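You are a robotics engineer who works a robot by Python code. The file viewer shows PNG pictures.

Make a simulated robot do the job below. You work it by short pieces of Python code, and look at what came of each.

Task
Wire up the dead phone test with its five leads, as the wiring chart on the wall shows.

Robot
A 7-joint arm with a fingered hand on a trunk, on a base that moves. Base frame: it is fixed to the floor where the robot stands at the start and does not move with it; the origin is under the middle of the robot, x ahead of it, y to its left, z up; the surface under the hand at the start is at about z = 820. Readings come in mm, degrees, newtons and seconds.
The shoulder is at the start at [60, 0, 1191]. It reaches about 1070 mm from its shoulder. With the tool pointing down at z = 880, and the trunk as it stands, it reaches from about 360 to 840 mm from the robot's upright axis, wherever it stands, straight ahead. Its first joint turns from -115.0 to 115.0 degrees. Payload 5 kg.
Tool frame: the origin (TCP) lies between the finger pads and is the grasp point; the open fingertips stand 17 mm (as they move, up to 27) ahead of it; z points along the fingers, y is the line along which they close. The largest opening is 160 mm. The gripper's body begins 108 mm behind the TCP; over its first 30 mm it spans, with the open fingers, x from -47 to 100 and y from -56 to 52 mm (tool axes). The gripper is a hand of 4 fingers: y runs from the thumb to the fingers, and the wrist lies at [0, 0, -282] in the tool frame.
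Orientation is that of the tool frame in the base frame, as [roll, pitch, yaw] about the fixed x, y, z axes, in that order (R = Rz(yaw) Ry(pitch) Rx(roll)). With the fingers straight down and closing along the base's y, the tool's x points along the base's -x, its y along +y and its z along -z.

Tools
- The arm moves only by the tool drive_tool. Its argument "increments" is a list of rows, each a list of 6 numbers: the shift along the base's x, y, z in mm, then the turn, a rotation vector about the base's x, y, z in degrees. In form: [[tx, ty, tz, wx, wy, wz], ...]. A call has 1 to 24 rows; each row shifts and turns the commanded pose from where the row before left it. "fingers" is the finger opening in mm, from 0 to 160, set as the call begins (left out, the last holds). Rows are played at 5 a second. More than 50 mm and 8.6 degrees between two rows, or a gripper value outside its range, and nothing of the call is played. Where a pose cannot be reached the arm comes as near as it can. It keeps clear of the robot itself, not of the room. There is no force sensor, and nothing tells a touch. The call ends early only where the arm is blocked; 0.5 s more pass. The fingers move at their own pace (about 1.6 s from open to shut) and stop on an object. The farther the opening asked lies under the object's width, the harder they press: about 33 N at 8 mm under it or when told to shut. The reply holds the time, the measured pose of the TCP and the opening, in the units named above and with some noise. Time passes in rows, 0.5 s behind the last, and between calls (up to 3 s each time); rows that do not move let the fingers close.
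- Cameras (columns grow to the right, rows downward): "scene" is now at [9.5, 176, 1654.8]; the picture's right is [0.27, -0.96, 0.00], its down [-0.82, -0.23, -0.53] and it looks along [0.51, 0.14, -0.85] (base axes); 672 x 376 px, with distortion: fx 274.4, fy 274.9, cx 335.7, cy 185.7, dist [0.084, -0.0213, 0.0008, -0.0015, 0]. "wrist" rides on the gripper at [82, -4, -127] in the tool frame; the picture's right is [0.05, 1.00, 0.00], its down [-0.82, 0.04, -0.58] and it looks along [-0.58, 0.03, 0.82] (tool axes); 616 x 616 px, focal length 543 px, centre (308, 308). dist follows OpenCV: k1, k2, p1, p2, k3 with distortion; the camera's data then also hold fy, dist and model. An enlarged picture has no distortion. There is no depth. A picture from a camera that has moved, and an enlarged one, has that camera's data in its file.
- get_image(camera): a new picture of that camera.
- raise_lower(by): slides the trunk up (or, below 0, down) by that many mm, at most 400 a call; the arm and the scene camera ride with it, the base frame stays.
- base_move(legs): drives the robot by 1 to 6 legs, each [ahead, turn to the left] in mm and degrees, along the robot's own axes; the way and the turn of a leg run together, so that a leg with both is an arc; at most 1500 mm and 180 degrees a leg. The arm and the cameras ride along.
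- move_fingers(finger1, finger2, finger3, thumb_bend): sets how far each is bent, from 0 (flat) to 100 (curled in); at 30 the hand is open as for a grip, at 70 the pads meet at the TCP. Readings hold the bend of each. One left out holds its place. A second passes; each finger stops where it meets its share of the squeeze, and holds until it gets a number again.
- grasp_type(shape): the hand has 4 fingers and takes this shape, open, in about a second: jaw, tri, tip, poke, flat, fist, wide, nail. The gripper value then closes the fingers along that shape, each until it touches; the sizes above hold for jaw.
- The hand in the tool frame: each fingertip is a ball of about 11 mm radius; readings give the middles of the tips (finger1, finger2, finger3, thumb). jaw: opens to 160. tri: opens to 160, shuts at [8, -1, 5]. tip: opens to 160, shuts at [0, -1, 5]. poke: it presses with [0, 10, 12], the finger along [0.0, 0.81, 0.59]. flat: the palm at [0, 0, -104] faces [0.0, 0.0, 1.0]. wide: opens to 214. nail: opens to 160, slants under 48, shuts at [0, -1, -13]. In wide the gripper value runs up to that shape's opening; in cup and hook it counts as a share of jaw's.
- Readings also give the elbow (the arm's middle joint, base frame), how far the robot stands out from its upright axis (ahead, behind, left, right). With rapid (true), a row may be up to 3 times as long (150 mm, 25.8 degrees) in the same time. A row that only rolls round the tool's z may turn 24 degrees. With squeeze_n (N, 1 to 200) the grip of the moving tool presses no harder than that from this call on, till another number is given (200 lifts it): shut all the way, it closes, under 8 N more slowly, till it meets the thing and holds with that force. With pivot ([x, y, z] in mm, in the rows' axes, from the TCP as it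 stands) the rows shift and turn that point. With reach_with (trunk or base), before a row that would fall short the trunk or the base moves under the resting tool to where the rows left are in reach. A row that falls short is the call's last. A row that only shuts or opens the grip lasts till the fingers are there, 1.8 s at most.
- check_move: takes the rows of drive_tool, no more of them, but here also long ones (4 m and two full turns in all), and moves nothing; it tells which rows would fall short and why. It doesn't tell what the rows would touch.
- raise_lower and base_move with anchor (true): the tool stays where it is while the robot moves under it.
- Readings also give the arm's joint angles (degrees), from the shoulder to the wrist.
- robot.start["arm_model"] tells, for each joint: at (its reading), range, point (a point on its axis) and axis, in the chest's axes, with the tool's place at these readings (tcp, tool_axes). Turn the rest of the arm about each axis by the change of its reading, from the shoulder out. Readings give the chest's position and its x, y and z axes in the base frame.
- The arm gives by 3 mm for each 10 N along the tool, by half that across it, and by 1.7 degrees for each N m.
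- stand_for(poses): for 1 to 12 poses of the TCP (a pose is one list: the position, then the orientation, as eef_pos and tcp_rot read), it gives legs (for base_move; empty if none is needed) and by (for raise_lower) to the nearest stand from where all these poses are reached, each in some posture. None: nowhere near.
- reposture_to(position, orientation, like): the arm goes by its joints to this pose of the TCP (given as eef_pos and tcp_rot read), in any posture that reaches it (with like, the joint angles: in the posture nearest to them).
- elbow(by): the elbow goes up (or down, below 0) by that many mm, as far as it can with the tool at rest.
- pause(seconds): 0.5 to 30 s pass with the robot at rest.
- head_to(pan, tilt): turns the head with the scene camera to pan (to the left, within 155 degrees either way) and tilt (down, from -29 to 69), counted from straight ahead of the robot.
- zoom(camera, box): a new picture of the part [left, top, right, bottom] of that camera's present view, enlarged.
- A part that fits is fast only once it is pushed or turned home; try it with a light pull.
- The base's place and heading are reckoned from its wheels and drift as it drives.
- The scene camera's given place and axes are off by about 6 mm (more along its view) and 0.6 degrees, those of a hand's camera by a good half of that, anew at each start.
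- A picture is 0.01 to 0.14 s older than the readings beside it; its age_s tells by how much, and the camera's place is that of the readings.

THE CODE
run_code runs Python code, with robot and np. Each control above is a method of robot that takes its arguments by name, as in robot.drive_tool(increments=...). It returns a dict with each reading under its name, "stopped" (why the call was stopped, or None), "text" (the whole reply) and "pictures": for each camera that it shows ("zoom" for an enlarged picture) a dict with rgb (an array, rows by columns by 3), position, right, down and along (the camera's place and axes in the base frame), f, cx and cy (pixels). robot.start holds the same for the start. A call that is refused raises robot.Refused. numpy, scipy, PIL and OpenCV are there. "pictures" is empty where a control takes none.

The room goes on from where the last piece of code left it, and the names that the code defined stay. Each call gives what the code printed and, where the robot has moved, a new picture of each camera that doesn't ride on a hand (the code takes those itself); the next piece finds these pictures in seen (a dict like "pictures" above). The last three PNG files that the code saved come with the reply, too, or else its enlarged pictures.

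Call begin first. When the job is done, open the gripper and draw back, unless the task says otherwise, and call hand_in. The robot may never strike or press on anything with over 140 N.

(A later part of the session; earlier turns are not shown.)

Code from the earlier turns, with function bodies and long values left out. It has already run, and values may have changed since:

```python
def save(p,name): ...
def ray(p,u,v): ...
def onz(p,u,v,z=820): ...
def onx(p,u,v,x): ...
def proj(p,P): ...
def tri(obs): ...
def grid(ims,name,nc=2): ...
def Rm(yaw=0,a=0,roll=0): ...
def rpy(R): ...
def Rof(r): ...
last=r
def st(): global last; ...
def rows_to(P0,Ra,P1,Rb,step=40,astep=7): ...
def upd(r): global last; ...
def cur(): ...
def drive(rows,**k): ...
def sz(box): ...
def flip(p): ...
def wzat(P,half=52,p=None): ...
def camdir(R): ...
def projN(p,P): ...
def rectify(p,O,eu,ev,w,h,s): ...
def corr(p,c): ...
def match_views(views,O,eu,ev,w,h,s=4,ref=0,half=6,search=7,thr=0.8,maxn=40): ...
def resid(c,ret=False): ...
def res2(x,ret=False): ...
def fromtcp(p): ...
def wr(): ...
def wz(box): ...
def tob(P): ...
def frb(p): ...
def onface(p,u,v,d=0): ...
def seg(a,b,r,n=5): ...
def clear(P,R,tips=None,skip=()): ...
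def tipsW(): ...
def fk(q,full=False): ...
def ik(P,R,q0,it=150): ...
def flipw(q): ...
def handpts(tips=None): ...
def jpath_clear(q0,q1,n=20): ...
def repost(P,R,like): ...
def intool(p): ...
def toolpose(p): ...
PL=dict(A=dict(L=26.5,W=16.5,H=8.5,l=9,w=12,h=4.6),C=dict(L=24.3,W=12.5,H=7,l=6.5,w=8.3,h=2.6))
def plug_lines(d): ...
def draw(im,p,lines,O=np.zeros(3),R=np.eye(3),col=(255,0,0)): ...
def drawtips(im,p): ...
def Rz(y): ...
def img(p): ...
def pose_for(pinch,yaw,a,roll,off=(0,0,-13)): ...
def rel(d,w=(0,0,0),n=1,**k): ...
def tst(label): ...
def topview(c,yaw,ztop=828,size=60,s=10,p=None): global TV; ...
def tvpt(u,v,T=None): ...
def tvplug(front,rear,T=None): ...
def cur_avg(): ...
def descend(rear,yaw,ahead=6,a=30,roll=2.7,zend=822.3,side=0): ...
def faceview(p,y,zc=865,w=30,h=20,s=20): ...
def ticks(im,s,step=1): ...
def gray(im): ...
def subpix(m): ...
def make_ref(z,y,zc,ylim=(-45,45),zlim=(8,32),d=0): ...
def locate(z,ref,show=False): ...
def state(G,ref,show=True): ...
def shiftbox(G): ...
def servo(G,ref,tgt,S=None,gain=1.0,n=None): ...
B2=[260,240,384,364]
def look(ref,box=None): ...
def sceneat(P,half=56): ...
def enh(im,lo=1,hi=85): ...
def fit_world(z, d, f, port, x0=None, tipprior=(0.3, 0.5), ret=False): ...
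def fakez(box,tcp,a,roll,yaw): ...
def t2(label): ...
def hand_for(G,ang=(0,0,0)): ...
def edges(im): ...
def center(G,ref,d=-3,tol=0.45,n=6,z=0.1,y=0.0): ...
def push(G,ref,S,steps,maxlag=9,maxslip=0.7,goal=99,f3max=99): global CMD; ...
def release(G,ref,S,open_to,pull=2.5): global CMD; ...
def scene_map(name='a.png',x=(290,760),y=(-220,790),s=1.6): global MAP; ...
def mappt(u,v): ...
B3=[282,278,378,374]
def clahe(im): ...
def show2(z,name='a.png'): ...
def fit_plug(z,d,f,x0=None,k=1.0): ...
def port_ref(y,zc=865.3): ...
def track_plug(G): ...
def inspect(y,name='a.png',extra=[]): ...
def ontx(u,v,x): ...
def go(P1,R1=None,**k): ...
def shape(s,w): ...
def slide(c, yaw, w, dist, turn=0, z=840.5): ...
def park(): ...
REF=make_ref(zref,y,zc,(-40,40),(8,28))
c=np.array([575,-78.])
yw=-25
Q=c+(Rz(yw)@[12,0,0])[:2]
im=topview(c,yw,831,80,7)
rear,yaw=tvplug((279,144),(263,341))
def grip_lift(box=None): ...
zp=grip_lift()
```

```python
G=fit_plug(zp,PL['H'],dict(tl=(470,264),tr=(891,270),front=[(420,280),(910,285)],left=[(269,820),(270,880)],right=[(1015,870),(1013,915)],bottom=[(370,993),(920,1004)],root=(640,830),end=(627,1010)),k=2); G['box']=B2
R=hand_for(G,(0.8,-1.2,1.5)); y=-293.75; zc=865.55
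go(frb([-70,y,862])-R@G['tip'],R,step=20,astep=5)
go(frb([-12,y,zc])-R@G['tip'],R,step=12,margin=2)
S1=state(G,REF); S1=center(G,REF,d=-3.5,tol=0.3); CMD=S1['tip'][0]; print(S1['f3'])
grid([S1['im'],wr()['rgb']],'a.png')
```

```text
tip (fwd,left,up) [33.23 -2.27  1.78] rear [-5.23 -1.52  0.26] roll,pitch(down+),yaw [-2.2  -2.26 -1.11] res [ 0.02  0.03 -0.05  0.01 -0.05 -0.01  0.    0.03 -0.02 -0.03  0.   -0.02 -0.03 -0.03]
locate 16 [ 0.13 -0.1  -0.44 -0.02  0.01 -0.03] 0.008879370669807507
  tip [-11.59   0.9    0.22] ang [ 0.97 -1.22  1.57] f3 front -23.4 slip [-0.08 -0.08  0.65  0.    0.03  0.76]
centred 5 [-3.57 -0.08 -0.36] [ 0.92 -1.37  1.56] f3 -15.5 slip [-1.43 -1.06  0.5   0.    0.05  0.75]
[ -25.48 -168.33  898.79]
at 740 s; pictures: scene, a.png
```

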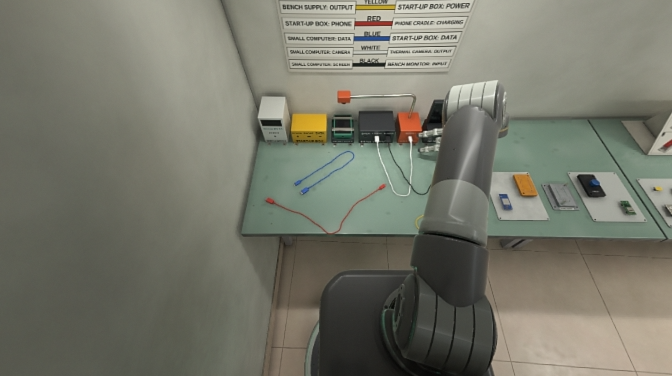

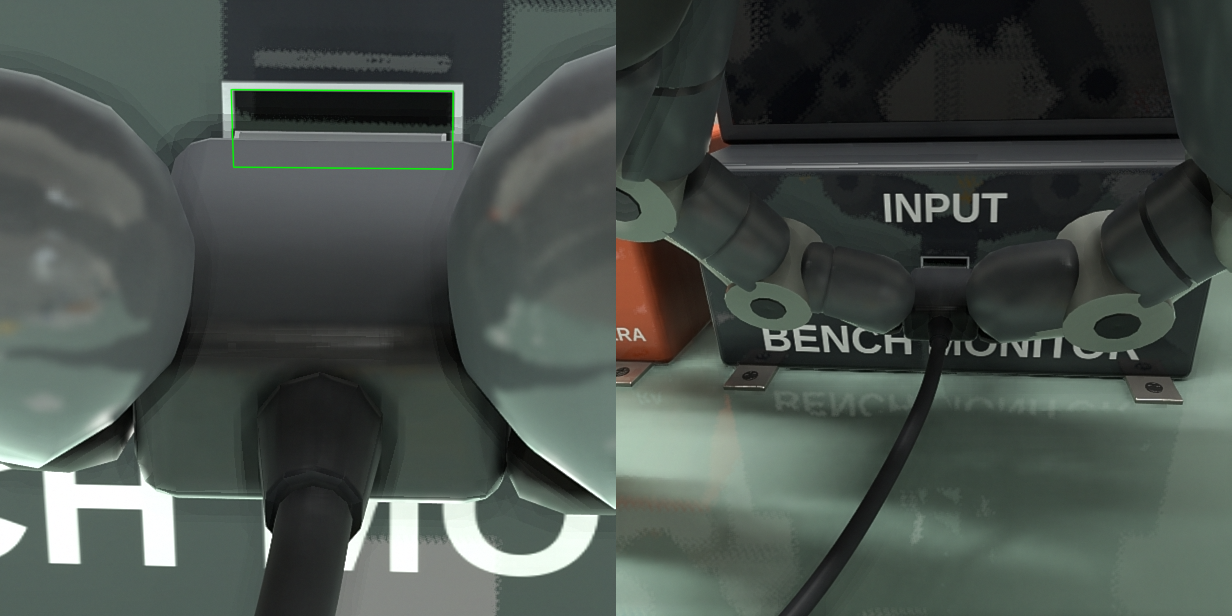

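```python
S1=center(G,REF,d=-1.5,tol=0.3); CMD=S1['tip'][0]
S1,ims=push(G,REF,S1,[2,2,2,2,2,2,2,2,2],maxlag=8,goal=11,f3max=4)
grid([ims[0],ims[min(2,len(ims)-1)],ims[-1],wr()['rgb']],'a.png',2); print(S1['f3'])
```

```text
centred 5 [-1.7   0.23 -0.19] [ 0.89 -1.36  1.45] f3 -13.4 slip [-0.72 -0.11  0.52  0.01  0.06  0.74]
tip [ 0.53 -0.68 -0.3 ] ang [ 0.96 -1.29  1.52] lag -0.2 f3 -11.2 slip [-0.01 -1.61  0.48  0.01  0.03  0.68]
tip [ 2.13 -0.43 -0.14] ang [ 0.93 -1.26  1.65] lag 0.2 f3 -9.9 slip [-0.34 -1.08  0.56 -0.01  0.05  0.73]
tip [ 3.18 -0.47 -0.24] ang [ 0.91 -1.35  1.6 ] lag 1.1 f3 -8.8 slip [-0.46 -0.76  0.53 -0.02  0.08  0.72]
tip [ 3.89 -0.3  -0.37] ang [ 0.97 -1.28  1.57] lag 2.4 f3 -8.0 slip [-0.52 -0.22  0.57 -0.08  0.11  0.72]
tip [ 5.07 -0.16 -0.32] ang [ 0.99 -1.3   1.61] lag 3.2 f3 -6.9 slip [-0.87 -0.1   0.65 -0.1   0.12  0.72]
tip [ 6.07 -0.16 -0.49] ang [ 0.96 -1.29  1.75] lag 4.2 f3 -6.2 slip [ 0.61 -0.1   0.78 -0.13  0.16  0.71]
tip [ 8.86 -0.21 -0.24] ang [ 0.89 -1.25  1.7 ] lag 3.4 f3 -3.3 slip [-0.39  0.36  0.63 -0.18  0.38  0.73]
tip [10.85 -0.2  -0.23] ang [ 0.96 -1.29  1.65] lag 3.4 f3 -1.2 slip [-0.85  0.38  0.6  -0.21  0.37  0.73]
tip [10.92 -0.22 -0.21] ang [ 0.98 -1.25  1.67] lag 5.4 f3 -1.1 slip [-0.87  0.4   0.6  -0.25  0.34  0.72]
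[ -11.15 -168.53  899.11]
at 746 s; pictures: scene, a.png
```

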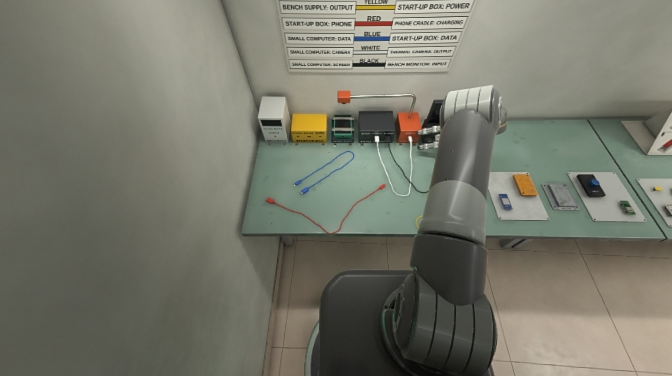

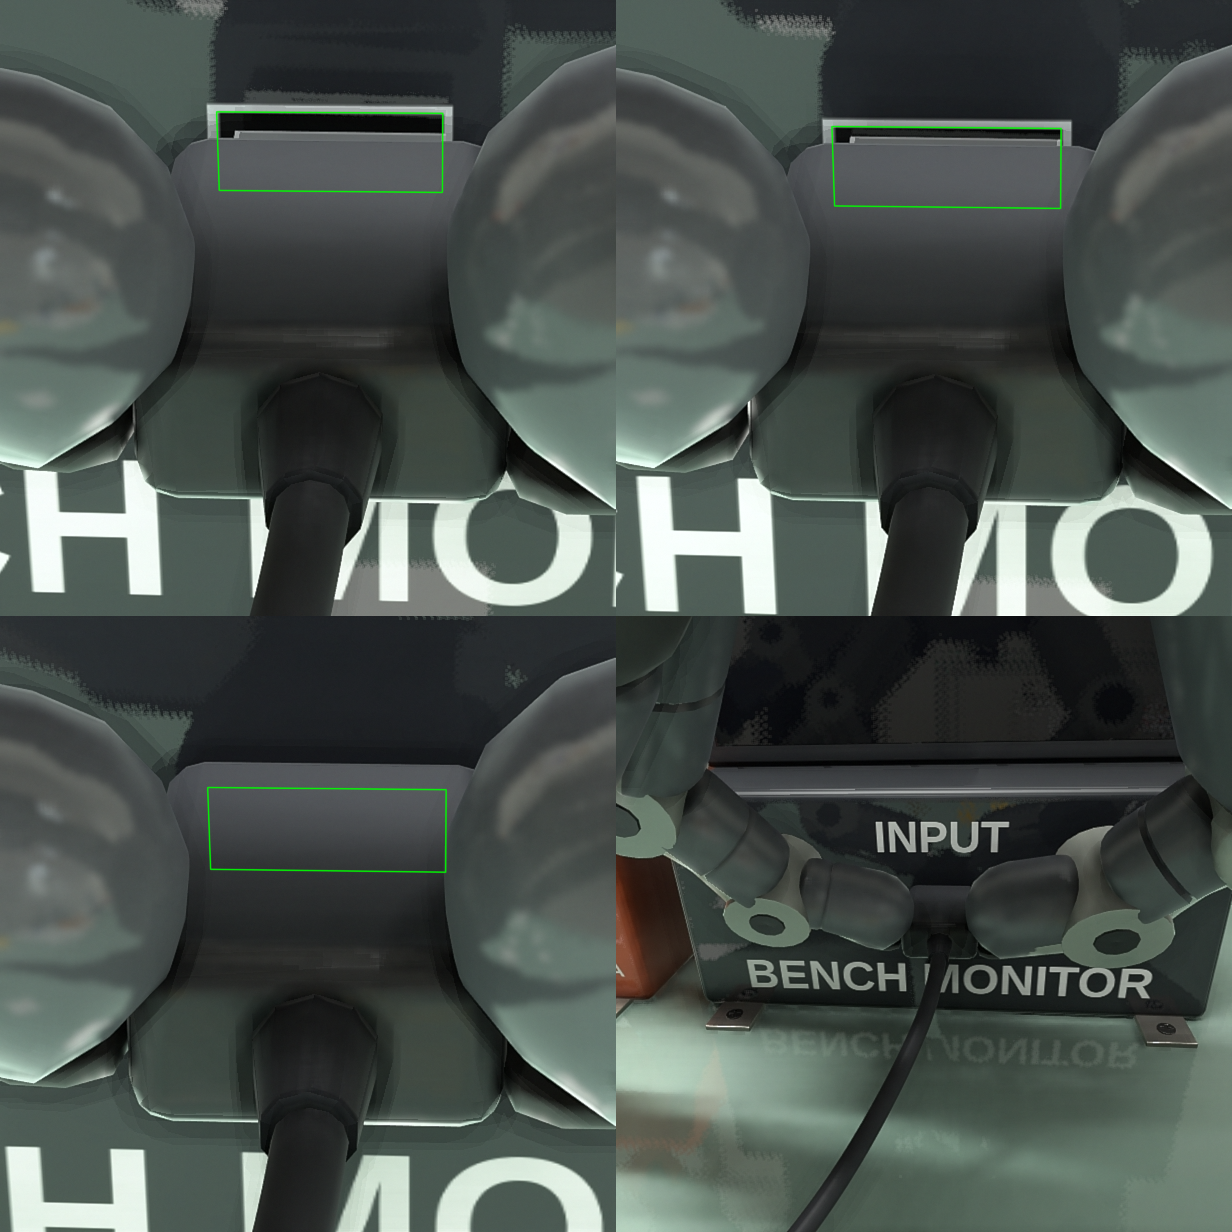

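```python
S1,ims=push(G,REF,S1,[1.5],maxlag=8,goal=13)
z1,p=release(G,REF,S1,open_to=28,pull=2)
z2=inspect(y,'a.png',[z1['rgb'],p['rgb']])
```

```text
tip [10.97 -0.23 -0.29] ang [ 0.98 -1.23  1.67] lag 6.8 f3 -1.1 slip [-0.86  0.35  0.6  -0.34  0.31  0.71]
pulled: tip [10.31 -0.08  0.07] slip [-0.14  0.47  0.6  -0.21  0.54  0.71]
rest: tip [10.41 -0.27 -0.07]
nail 29.1 [[29.9, 125.3, -15.0], [0.2, 25.2, -12.5], [-30.7, 122.9, -14.1], [-0.1, -26.5, -14.1]]
at 756 s; pictures: scene, a.png
```

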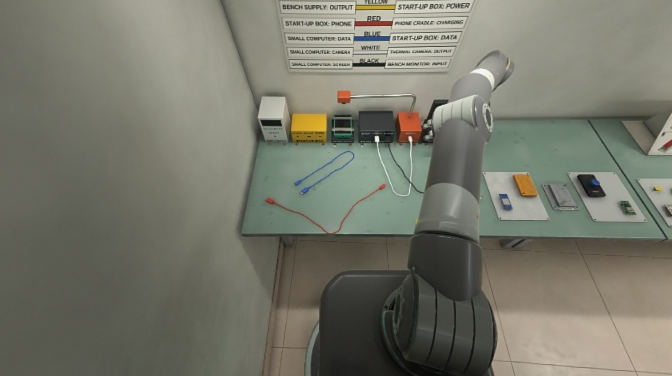

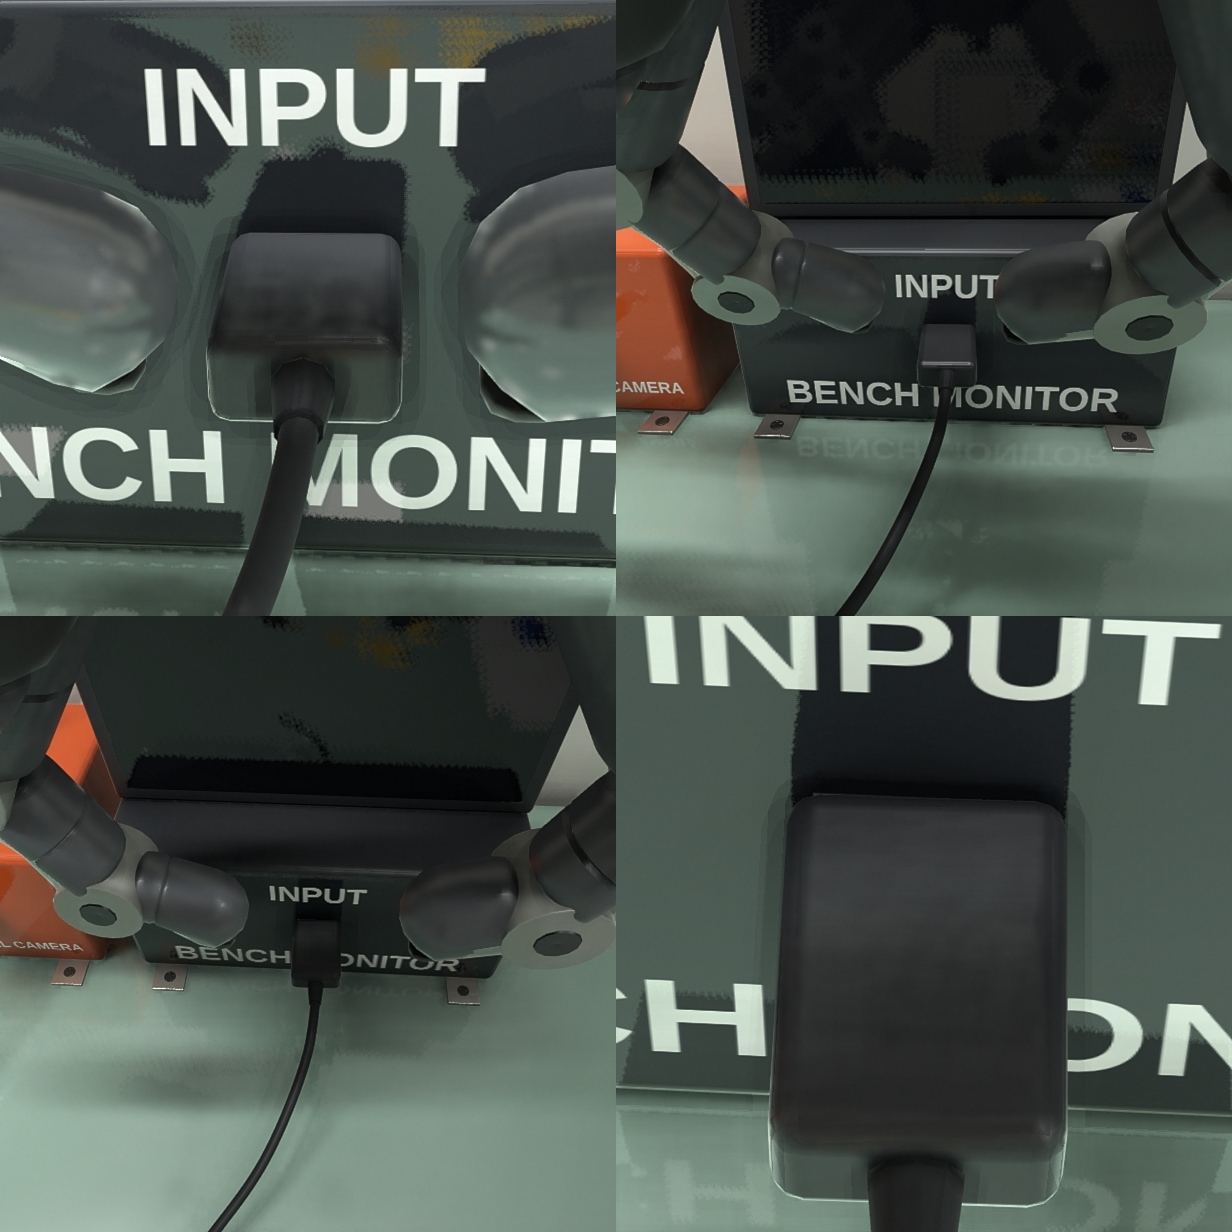

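```python
park(); scene_map('a.png')
```

```text
[10.0, 55.1, -52.8, 81.4, -112.5, -78.5, 72.1] [280.8, 191.2, 1498.3]
at 759 s; pictures: scene, a.png
```

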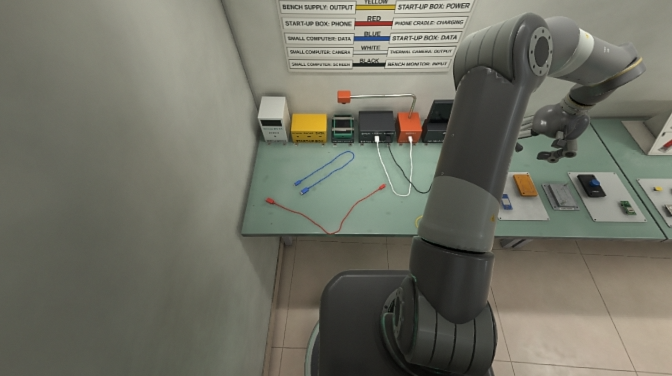

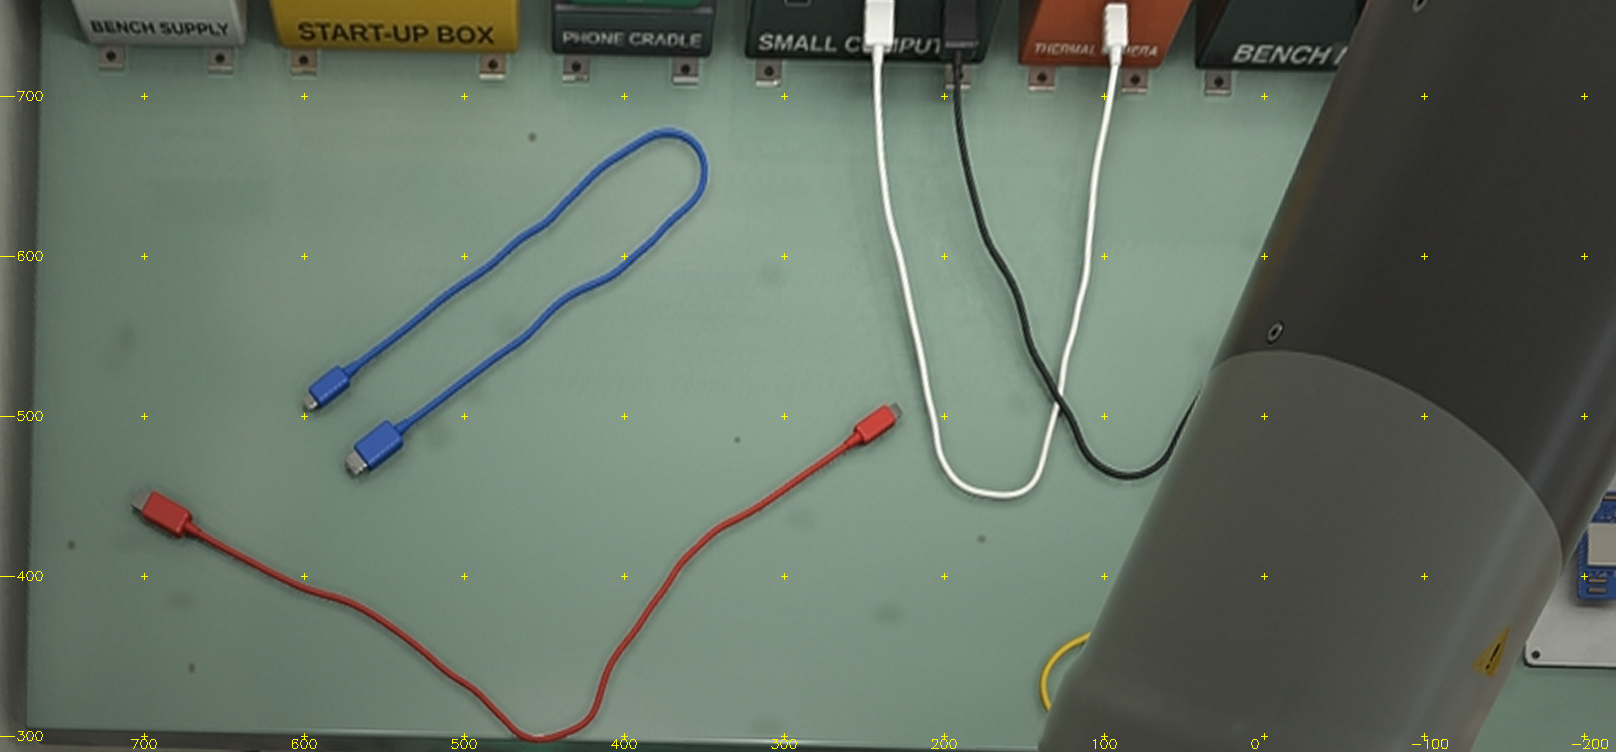

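```python
go([450,200,1060],Rm(20,0)); print(last['joint angles'])
go([490,480,1020],Rm(100,0)); print(last['joint angles'],last['elbow'])
c=np.array([513,585.]); yw=122
Q=c+(Rz(yw)@[25,0,0])[:2]
go([Q[0],Q[1],882],Rm(yw,0)); print(last['joint angles'],last['elbow'])
p=wr(); imA=topview([477,553],yw,829,60,10,p); TVA=TV; im=topview(c,yw,827,50,12,p); grid([im,imA,p['rgb']],'a.png',3)
```

```text
[-31.9, 38.7, -50.1, 112.5, -125.2, -55.7, 42.8]
[-44.2, 43.7, -30.3, 98.9, -136.6, -53.7, 3.5] [187.0, 469.3, 1555.9]
[-46.7, 63.1, -21.9, 81.9, -137.2, -47.6, -8.5] [223.3, 533.1, 1439.5]
at 766 s; pictures: scene, a.png
```

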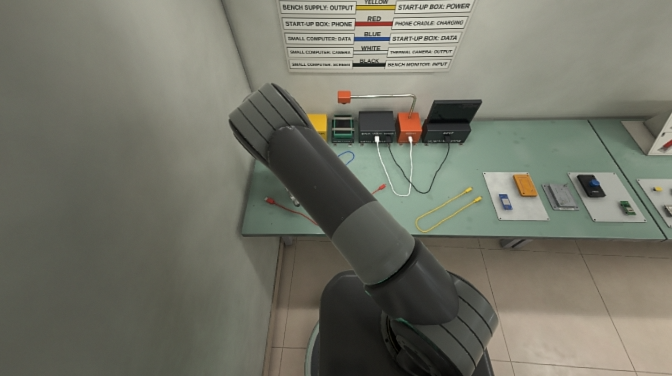

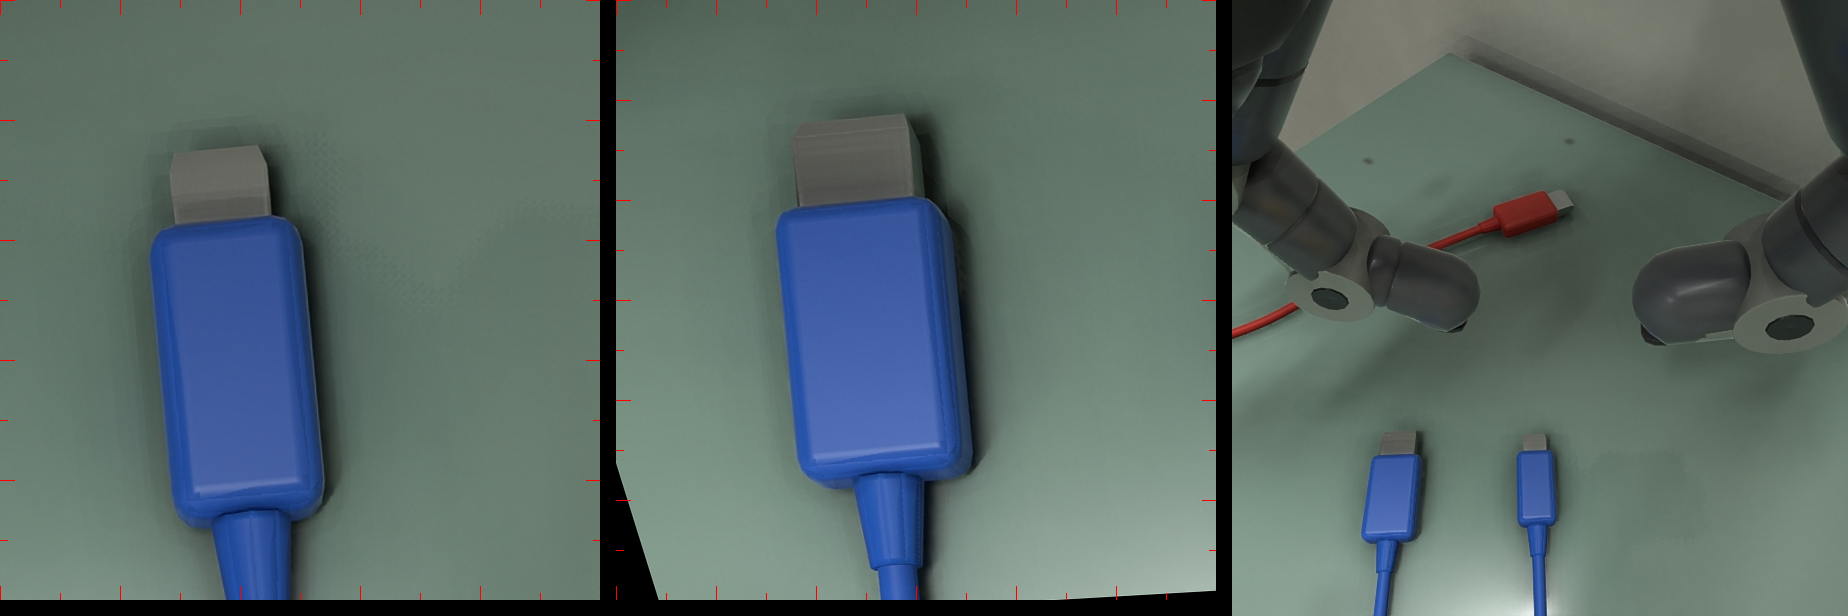

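```python
rear,yaw=tvplug((225,219),(248,503))
drive([[0]*6]*2,fingers=23)
descend(rear,yaw,ahead=7,a=32,roll=3.6,zend=820.8)
p=wr(); grid([p['rgb'],wz([230,240,410,420])['rgb']],'b.png')
```

```text
rear [518.29 568.36 827.  ] yaw 126.6 len 23.7
cam [512.35 574.71 832.77] tcp [513.  575.3 832.2]
down [517.3 575.  822.7] rot err [ 0.14  0.12 -0.1 ] [828.84 834.5  857.41 833.22] [-17.9, 79.6, -2.5, 58.4, -124.2, -74.0, -21.1]
at 772 s; pictures: scene, b.png
```

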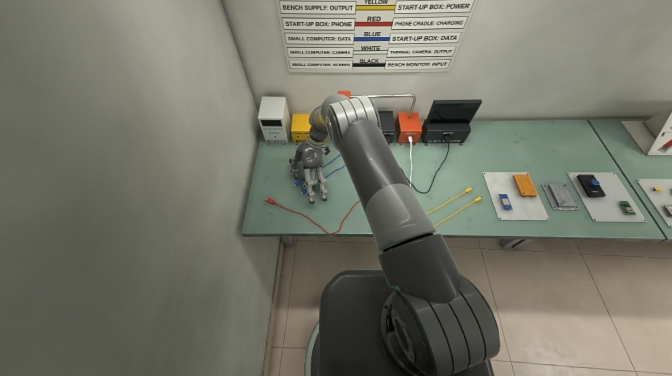

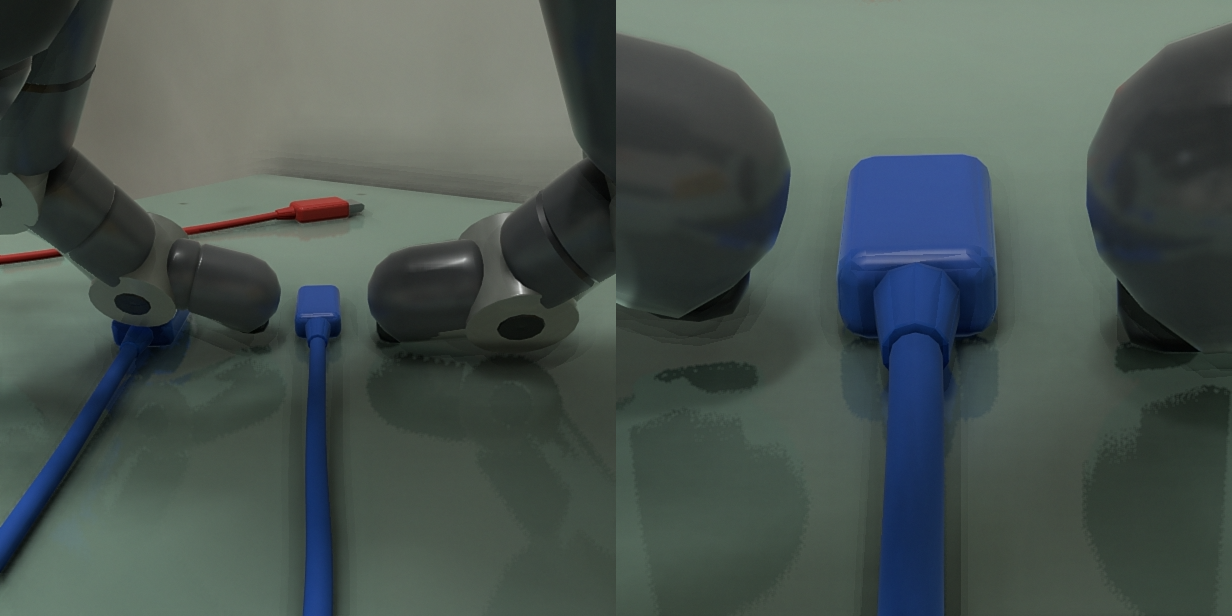

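```python
zp=grip_lift(B3); show2(zp,'b.png'); print(cur()[0],last['joint angles'])
```

```text
6N 4.7 [0.2, 11.4, -11.8] [-0.8, -18.4, -13.7]
full 2.8 [0.2, 12.4, -10.9] [-0.1, -16.6, -14.4]
again 2.8 [0.2, 12.4, -10.9] [-0.1, -16.6, -14.4] [515.2 572.8 824.3]
[[30.4, 126.8, -17.0], [0.2, 12.4, -10.9], [-30.2, 119.9, -10.6], [-0.1, -16.6, -14.4]]
[[30.5, 126.0, -17.3], [0.2, 12.4, -10.9], [-30.2, 119.9, -10.6], [-0.9, -16.0, -13.2]]
[516.3 574.3 857.8] [-18.0, 74.9, -2.7, 62.7, -123.8, -74.5, -21.1]
at 782 s; pictures: scene, a.png, b.png
```

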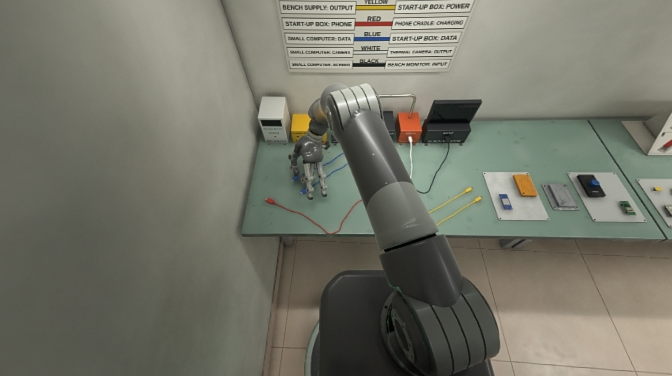

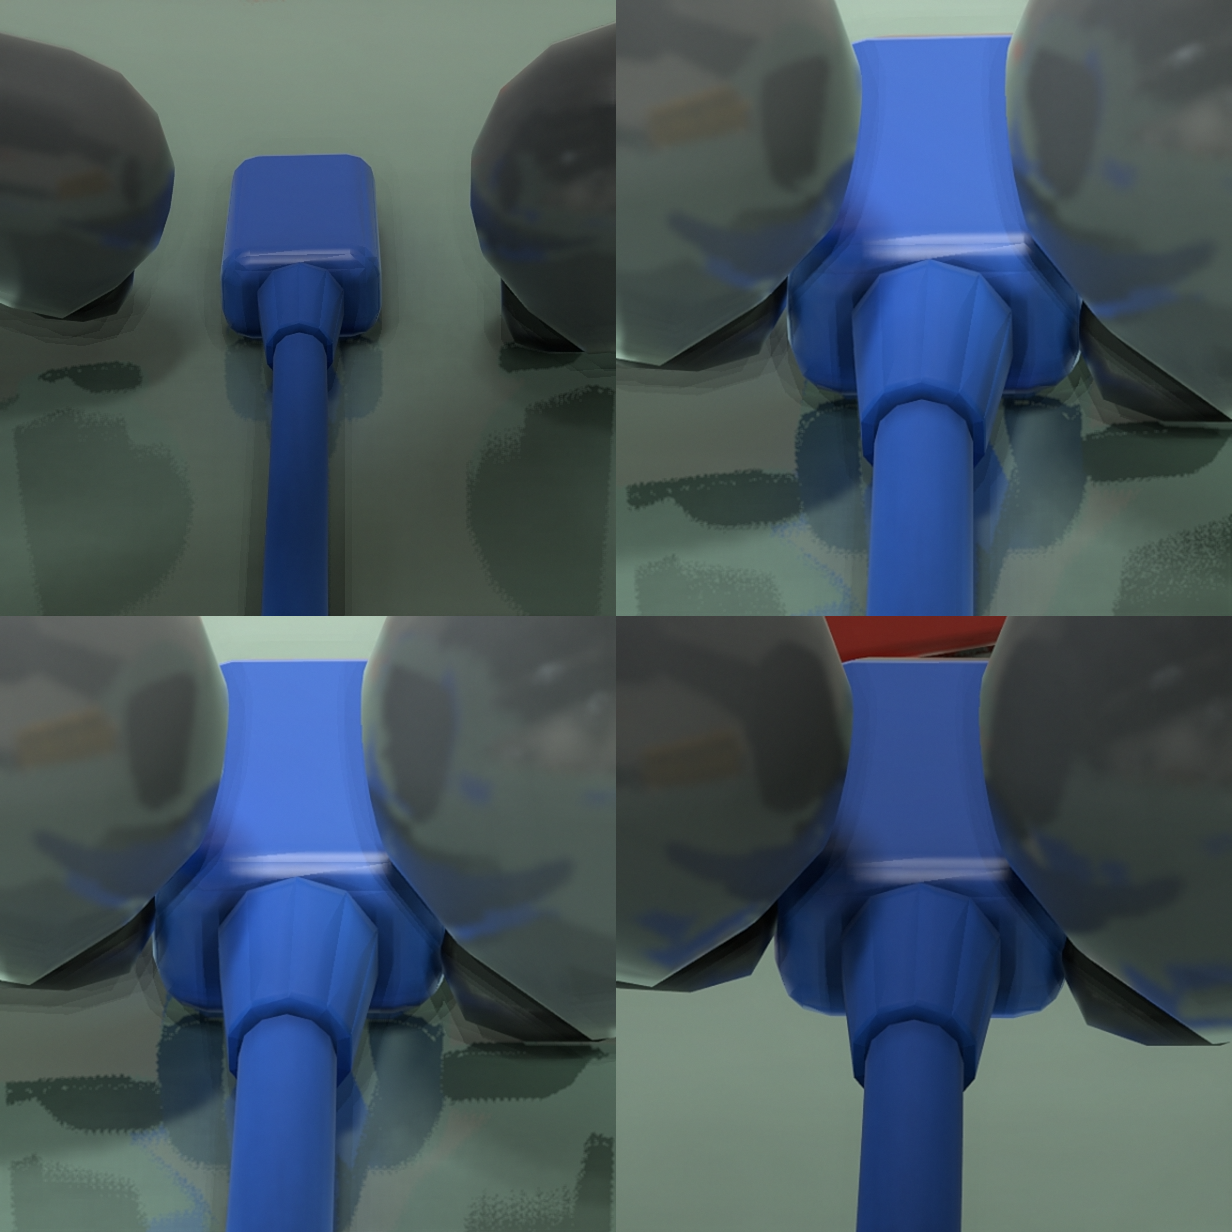

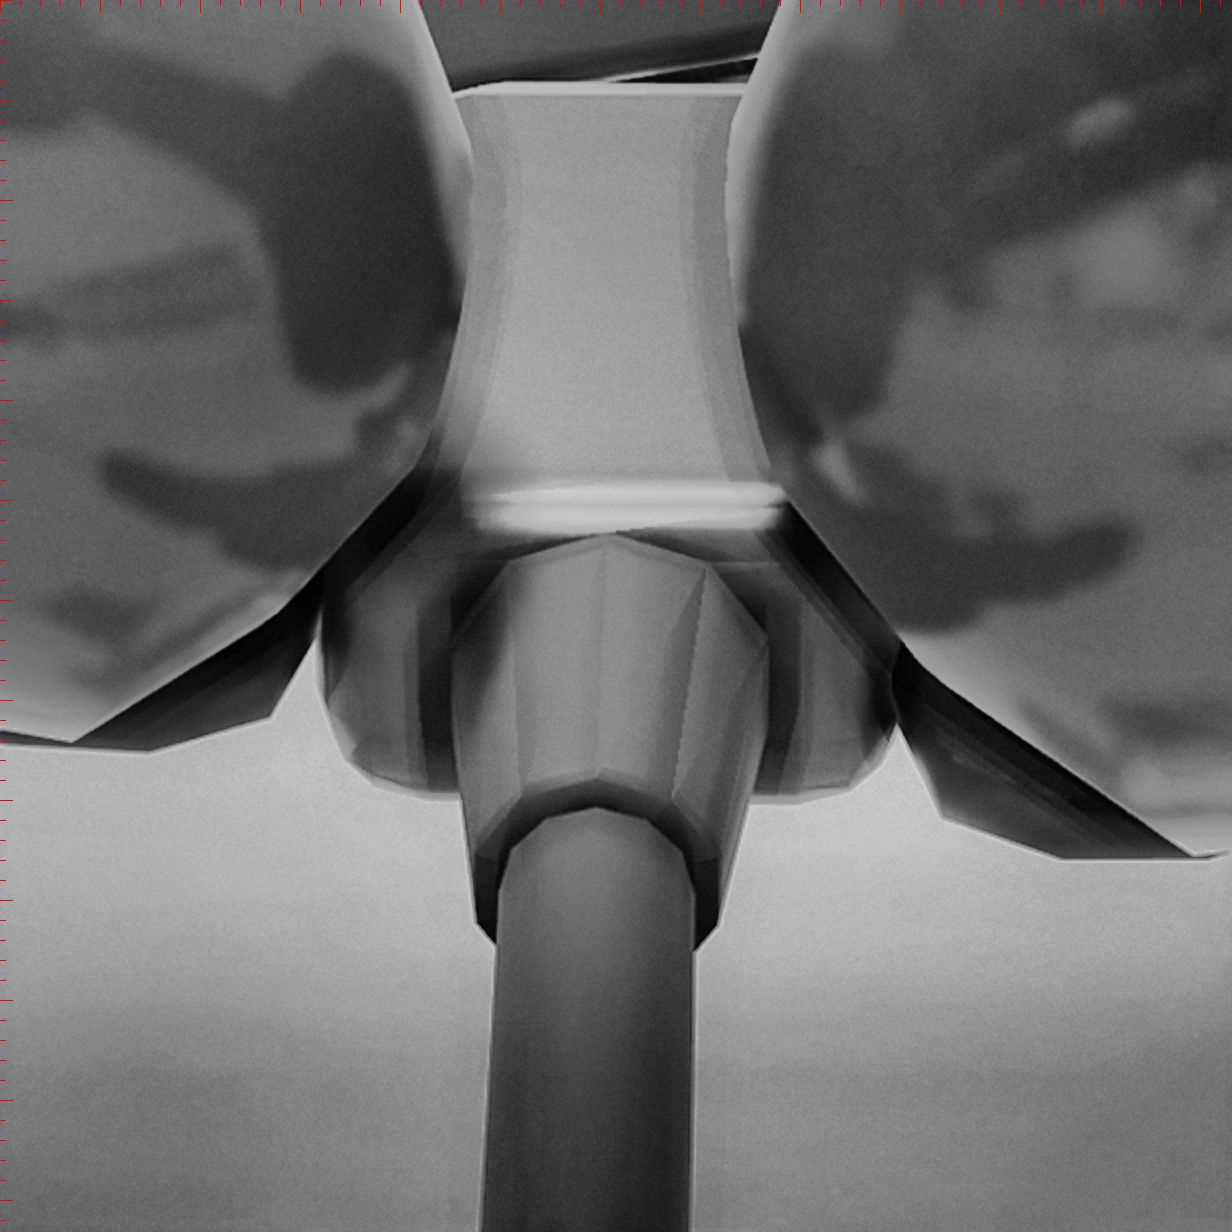

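```python
f=dict(front=[(520,82),(730,84)],left=[(316,650),(317,680)],right=[(897,690),(897,715)],bottom=[(440,798),(790,803)],root=(611,650),end=(597,900))
for L,W in ((25.4,12.95),(24.8,12.95),(24.8,12.8)):
    d=dict(PL['C']); d.update(L=L,W=W); G=fit_plug(zp,d,f,k=2)
d=dict(PL['C']); d.update(L=25.0,W=12.9); PL['Cb']=d; G=fit_plug(zp,d,f,k=2); G['box']=B3
go([520,560,960],Rm(115,20,0),step=25,astep=5)
go([540,500,1080],Rm(70,15,0),step=25,astep=5); print(last['joint angles'])
go([530,470,1100],Rm(10,20,0),step=25,astep=5); print(last['joint angles'],last['elbow'],track_plug(G)[0])
z=sceneat([520,450,850],120); p=wr(); grid([z['rgb'],p['rgb']],'a.png')
```

```text
tip (fwd,left,up) [30.21 -3.36 -2.01] rear [-1.67 -2.99 -3.08] roll,pitch(down+),yaw [-1.96 -1.92 -0.65] res [-0.02  0.02  0.02  0.01 -0.02 -0.01  0.03 -0.03 -0.08  0.03]
tip (fwd,left,up) [29.58 -3.33 -1.63] rear [-1.68 -3.   -3.11] roll,pitch(down+),yaw [-1.95 -2.71 -0.61] res [-0.02  0.02  0.02  0.01 -0.02 -0.01  0.03 -0.03 -0.08  0.03]
tip (fwd,left,up) [28.   -3.32 -1.07] rear [-3.28 -2.97 -2.22] roll,pitch(down+),yaw [-1.95 -2.11 -0.64] res [-0.02  0.02  0.02  0.01 -0.02 -0.01  0.03 -0.03 -0.08  0.02]
tip (fwd,left,up) [29.26 -3.33 -1.57] rear [-2.21 -2.99 -2.81] roll,pitch(down+),yaw [-1.95 -2.24 -0.63] res [-0.02  0.02  0.02  0.01 -0.02 -0.01  0.03 -0.03 -0.08  0.03]
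[-34.1, 38.1, -24.3, 96.7, -126.1, -54.1, 20.8]
[-57.2, 34.1, -45.3, 110.8, -128.3, -34.5, 74.2] [119.2, 465.0, 1602.2] [ 0.19 -0.09  0.59  0.18  0.16  0.72]
at 790 s; pictures: scene, a.png
```

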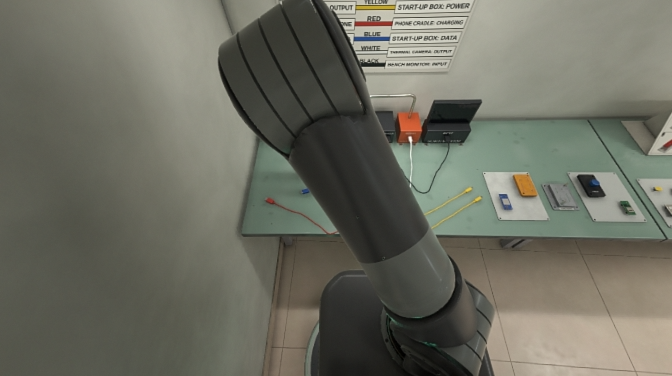

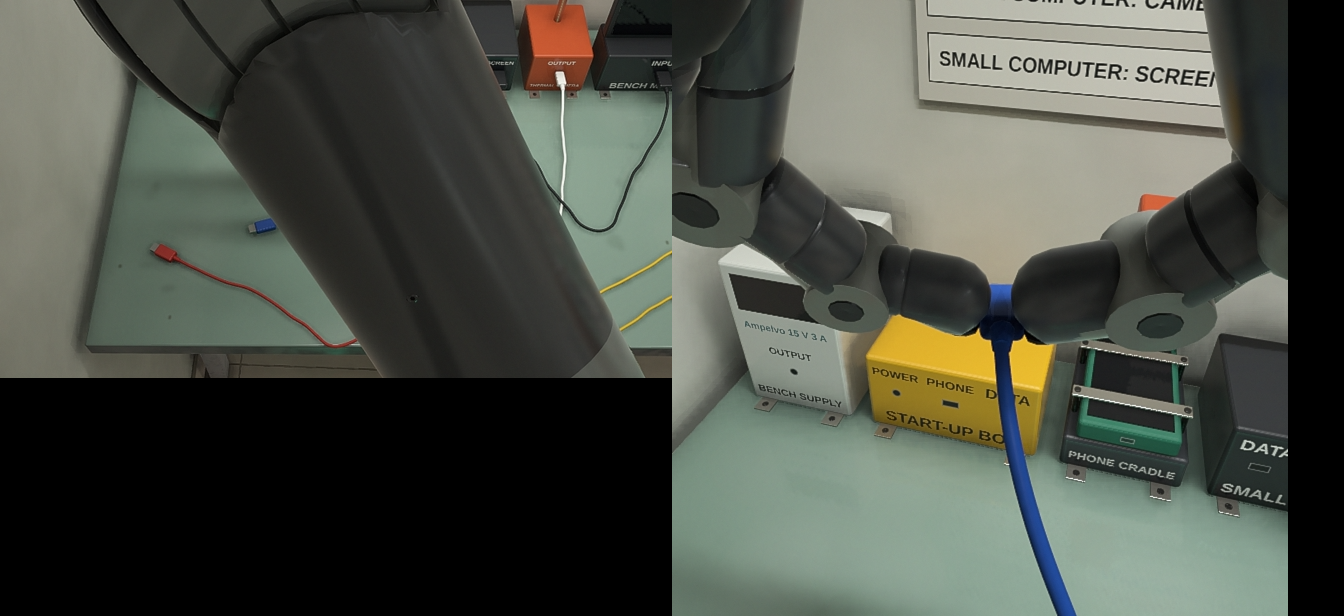

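```python
d=dict(PL['C']); d.update(L=24.9,W=12.82); PL['Cb']=d; G=fit_plug(zp,d,f,k=2); G['box']=B3
R=hand_for(G,(1.0,-1.2,1.5)); y=244
go(frb([-190,y,1000])-R@G['tip'],R,step=25,astep=5)
go(frb([-150,y,900])-R@G['tip'],R,step=25,astep=5)
go(frb([-55,y,857])-R@G['tip'],R,step=20)
print(last['joint angles'],last['elbow'])
zport,zref=port_ref(y)
z=wz(B3); show2(z,'b.png'); print(track_plug(G)[0])
```

```text
tip (fwd,left,up) [28.31 -3.32 -1.21] rear [-3.07 -2.97 -2.34] roll,pitch(down+),yaw [-1.95 -2.06 -0.64] res [-0.02  0.02  0.02  0.01 -0.02 -0.01  0.03 -0.03 -0.08  0.02]
[-26.6, 63.0, -7.4, 90.7, -124.9, 3.2, 57.5] [292.0, 433.9, 1438.6]
[ 0.21 -0.05  0.62  0.24  0.28  0.63]
at 795 s; pictures: scene, a.png, b.png
```

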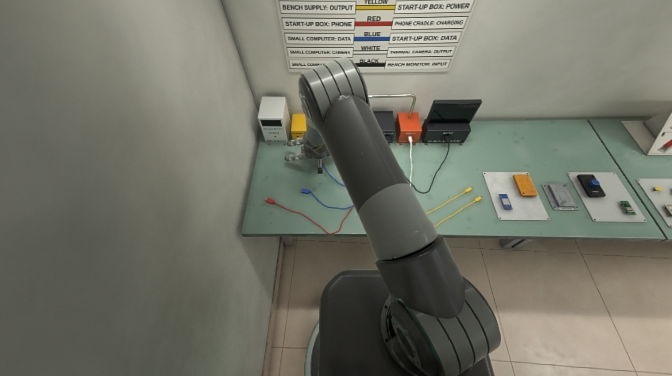

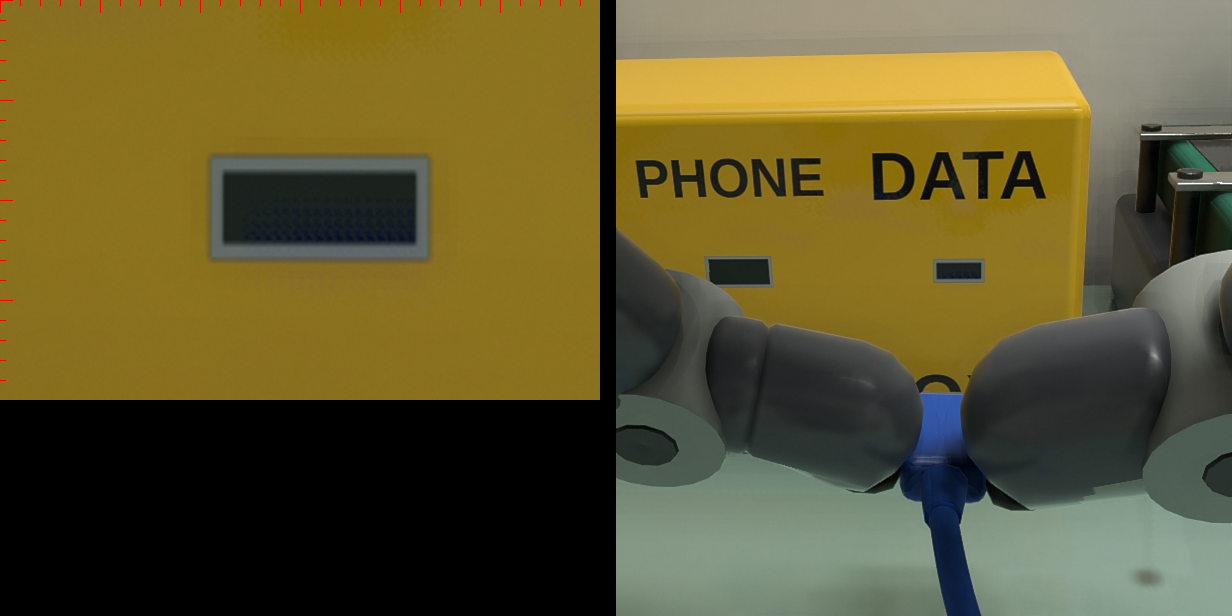

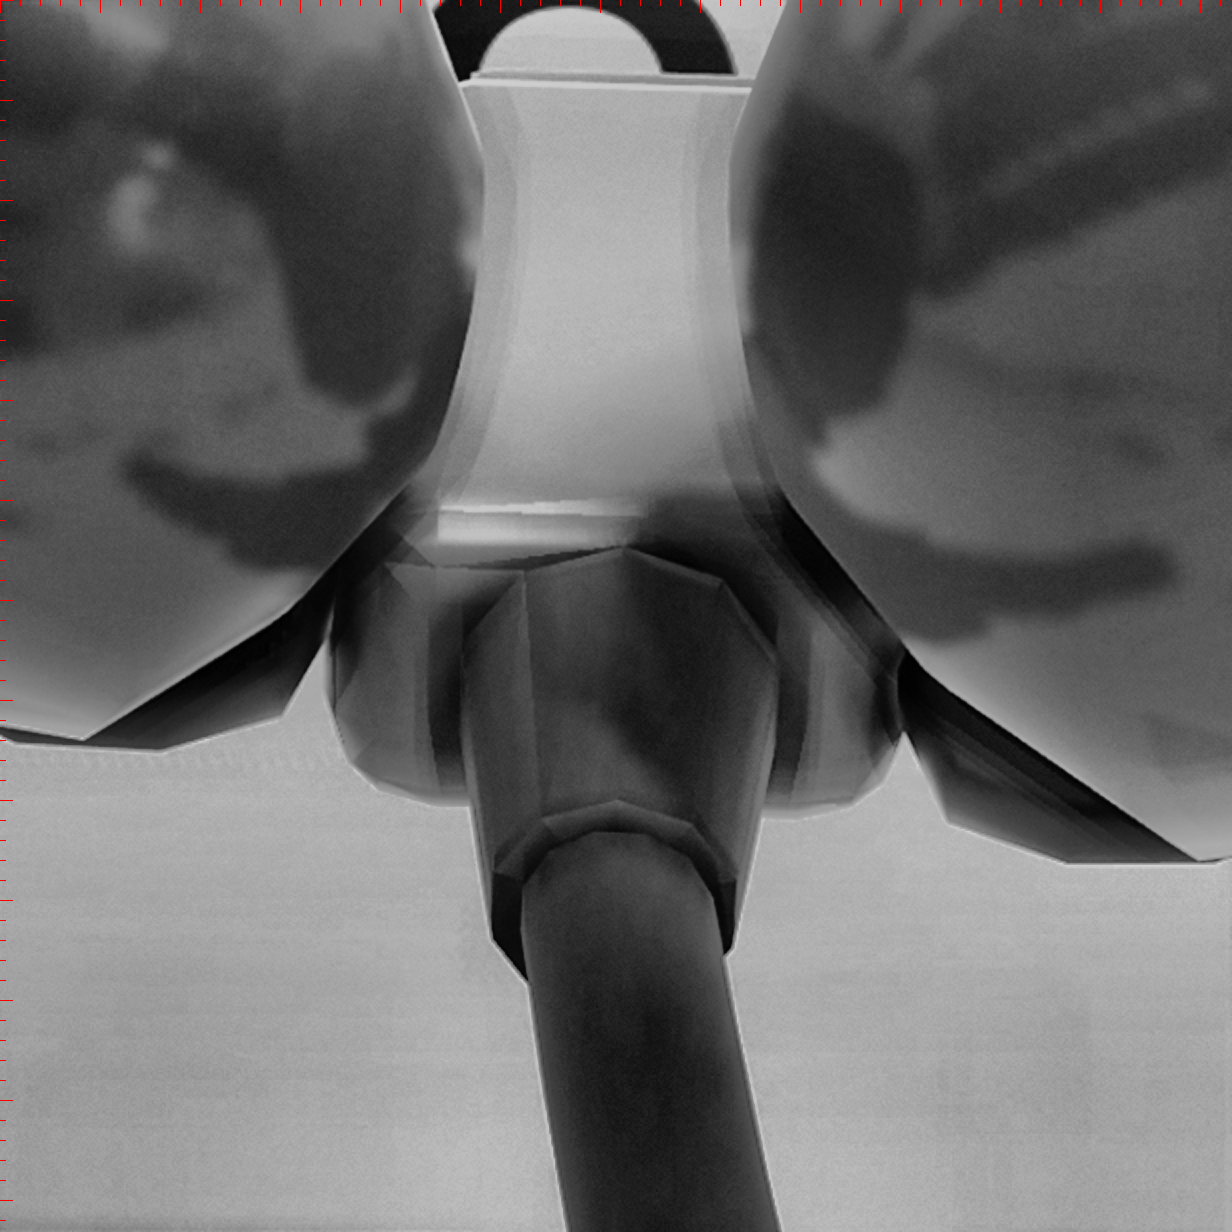

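```python
f=dict(tl=(473,72),ttop=[(735,76)],front=[(500,83),(745,89)],left=[(325,660),(325,690)],right=[(903,712)],bottom=[(450,806),(790,819)],root=(620,665),end=(614,900))
G=fit_plug(z,PL['Cb'],f,k=2); G['box']=B3
y=243.02; zc=864.95
REF=make_ref(zref,y,zc,(-25,58),(8,28)); print(len(REF['pts']))
R=hand_for(G,(1.0,-1.2,1.5))
go(frb([-12,y,zc])-R@G['tip'],R,step=12,margin=2)
S1=state(G,REF); S1=center(G,REF,d=-3.0,tol=0.3); CMD=S1['tip'][0]; print(S1['f3'],last['joint angles'])
grid([S1['im'],wr()['rgb']],'a.png')
```

```text
tip (fwd,left,up) [28.34 -3.4  -1.25] rear [-3.02 -3.19 -2.67] roll,pitch(down+),yaw [-0.84 -2.6  -0.38] res [-0.02 -0.05 -0.03  0.    0.04  0.02  0.01 -0.05 -0.    0.02 -0.01 -0.04]
29
locate 26 [-1.46  0.44 -1.63  0.01 -0.04  0.01] 0.008774566504138529
  tip [-14.92  -0.73   0.95] ang [ 0.83 -1.26  1.47] f3 front -15.8 slip [0.03 0.04 0.72 0.06 0.07 0.82]
centred 3 [-2.59  0.2   0.04] [ 0.82 -1.36  1.53] f3 -3.7 slip [ 0.05 -0.01  0.65  0.06  0.06  0.76]
[-13.69 365.41 894.24] [-35.6, 69.4, -24.2, 79.3, -120.3, -13.2, 71.0]
at 798 s; pictures: scene, a.png
```

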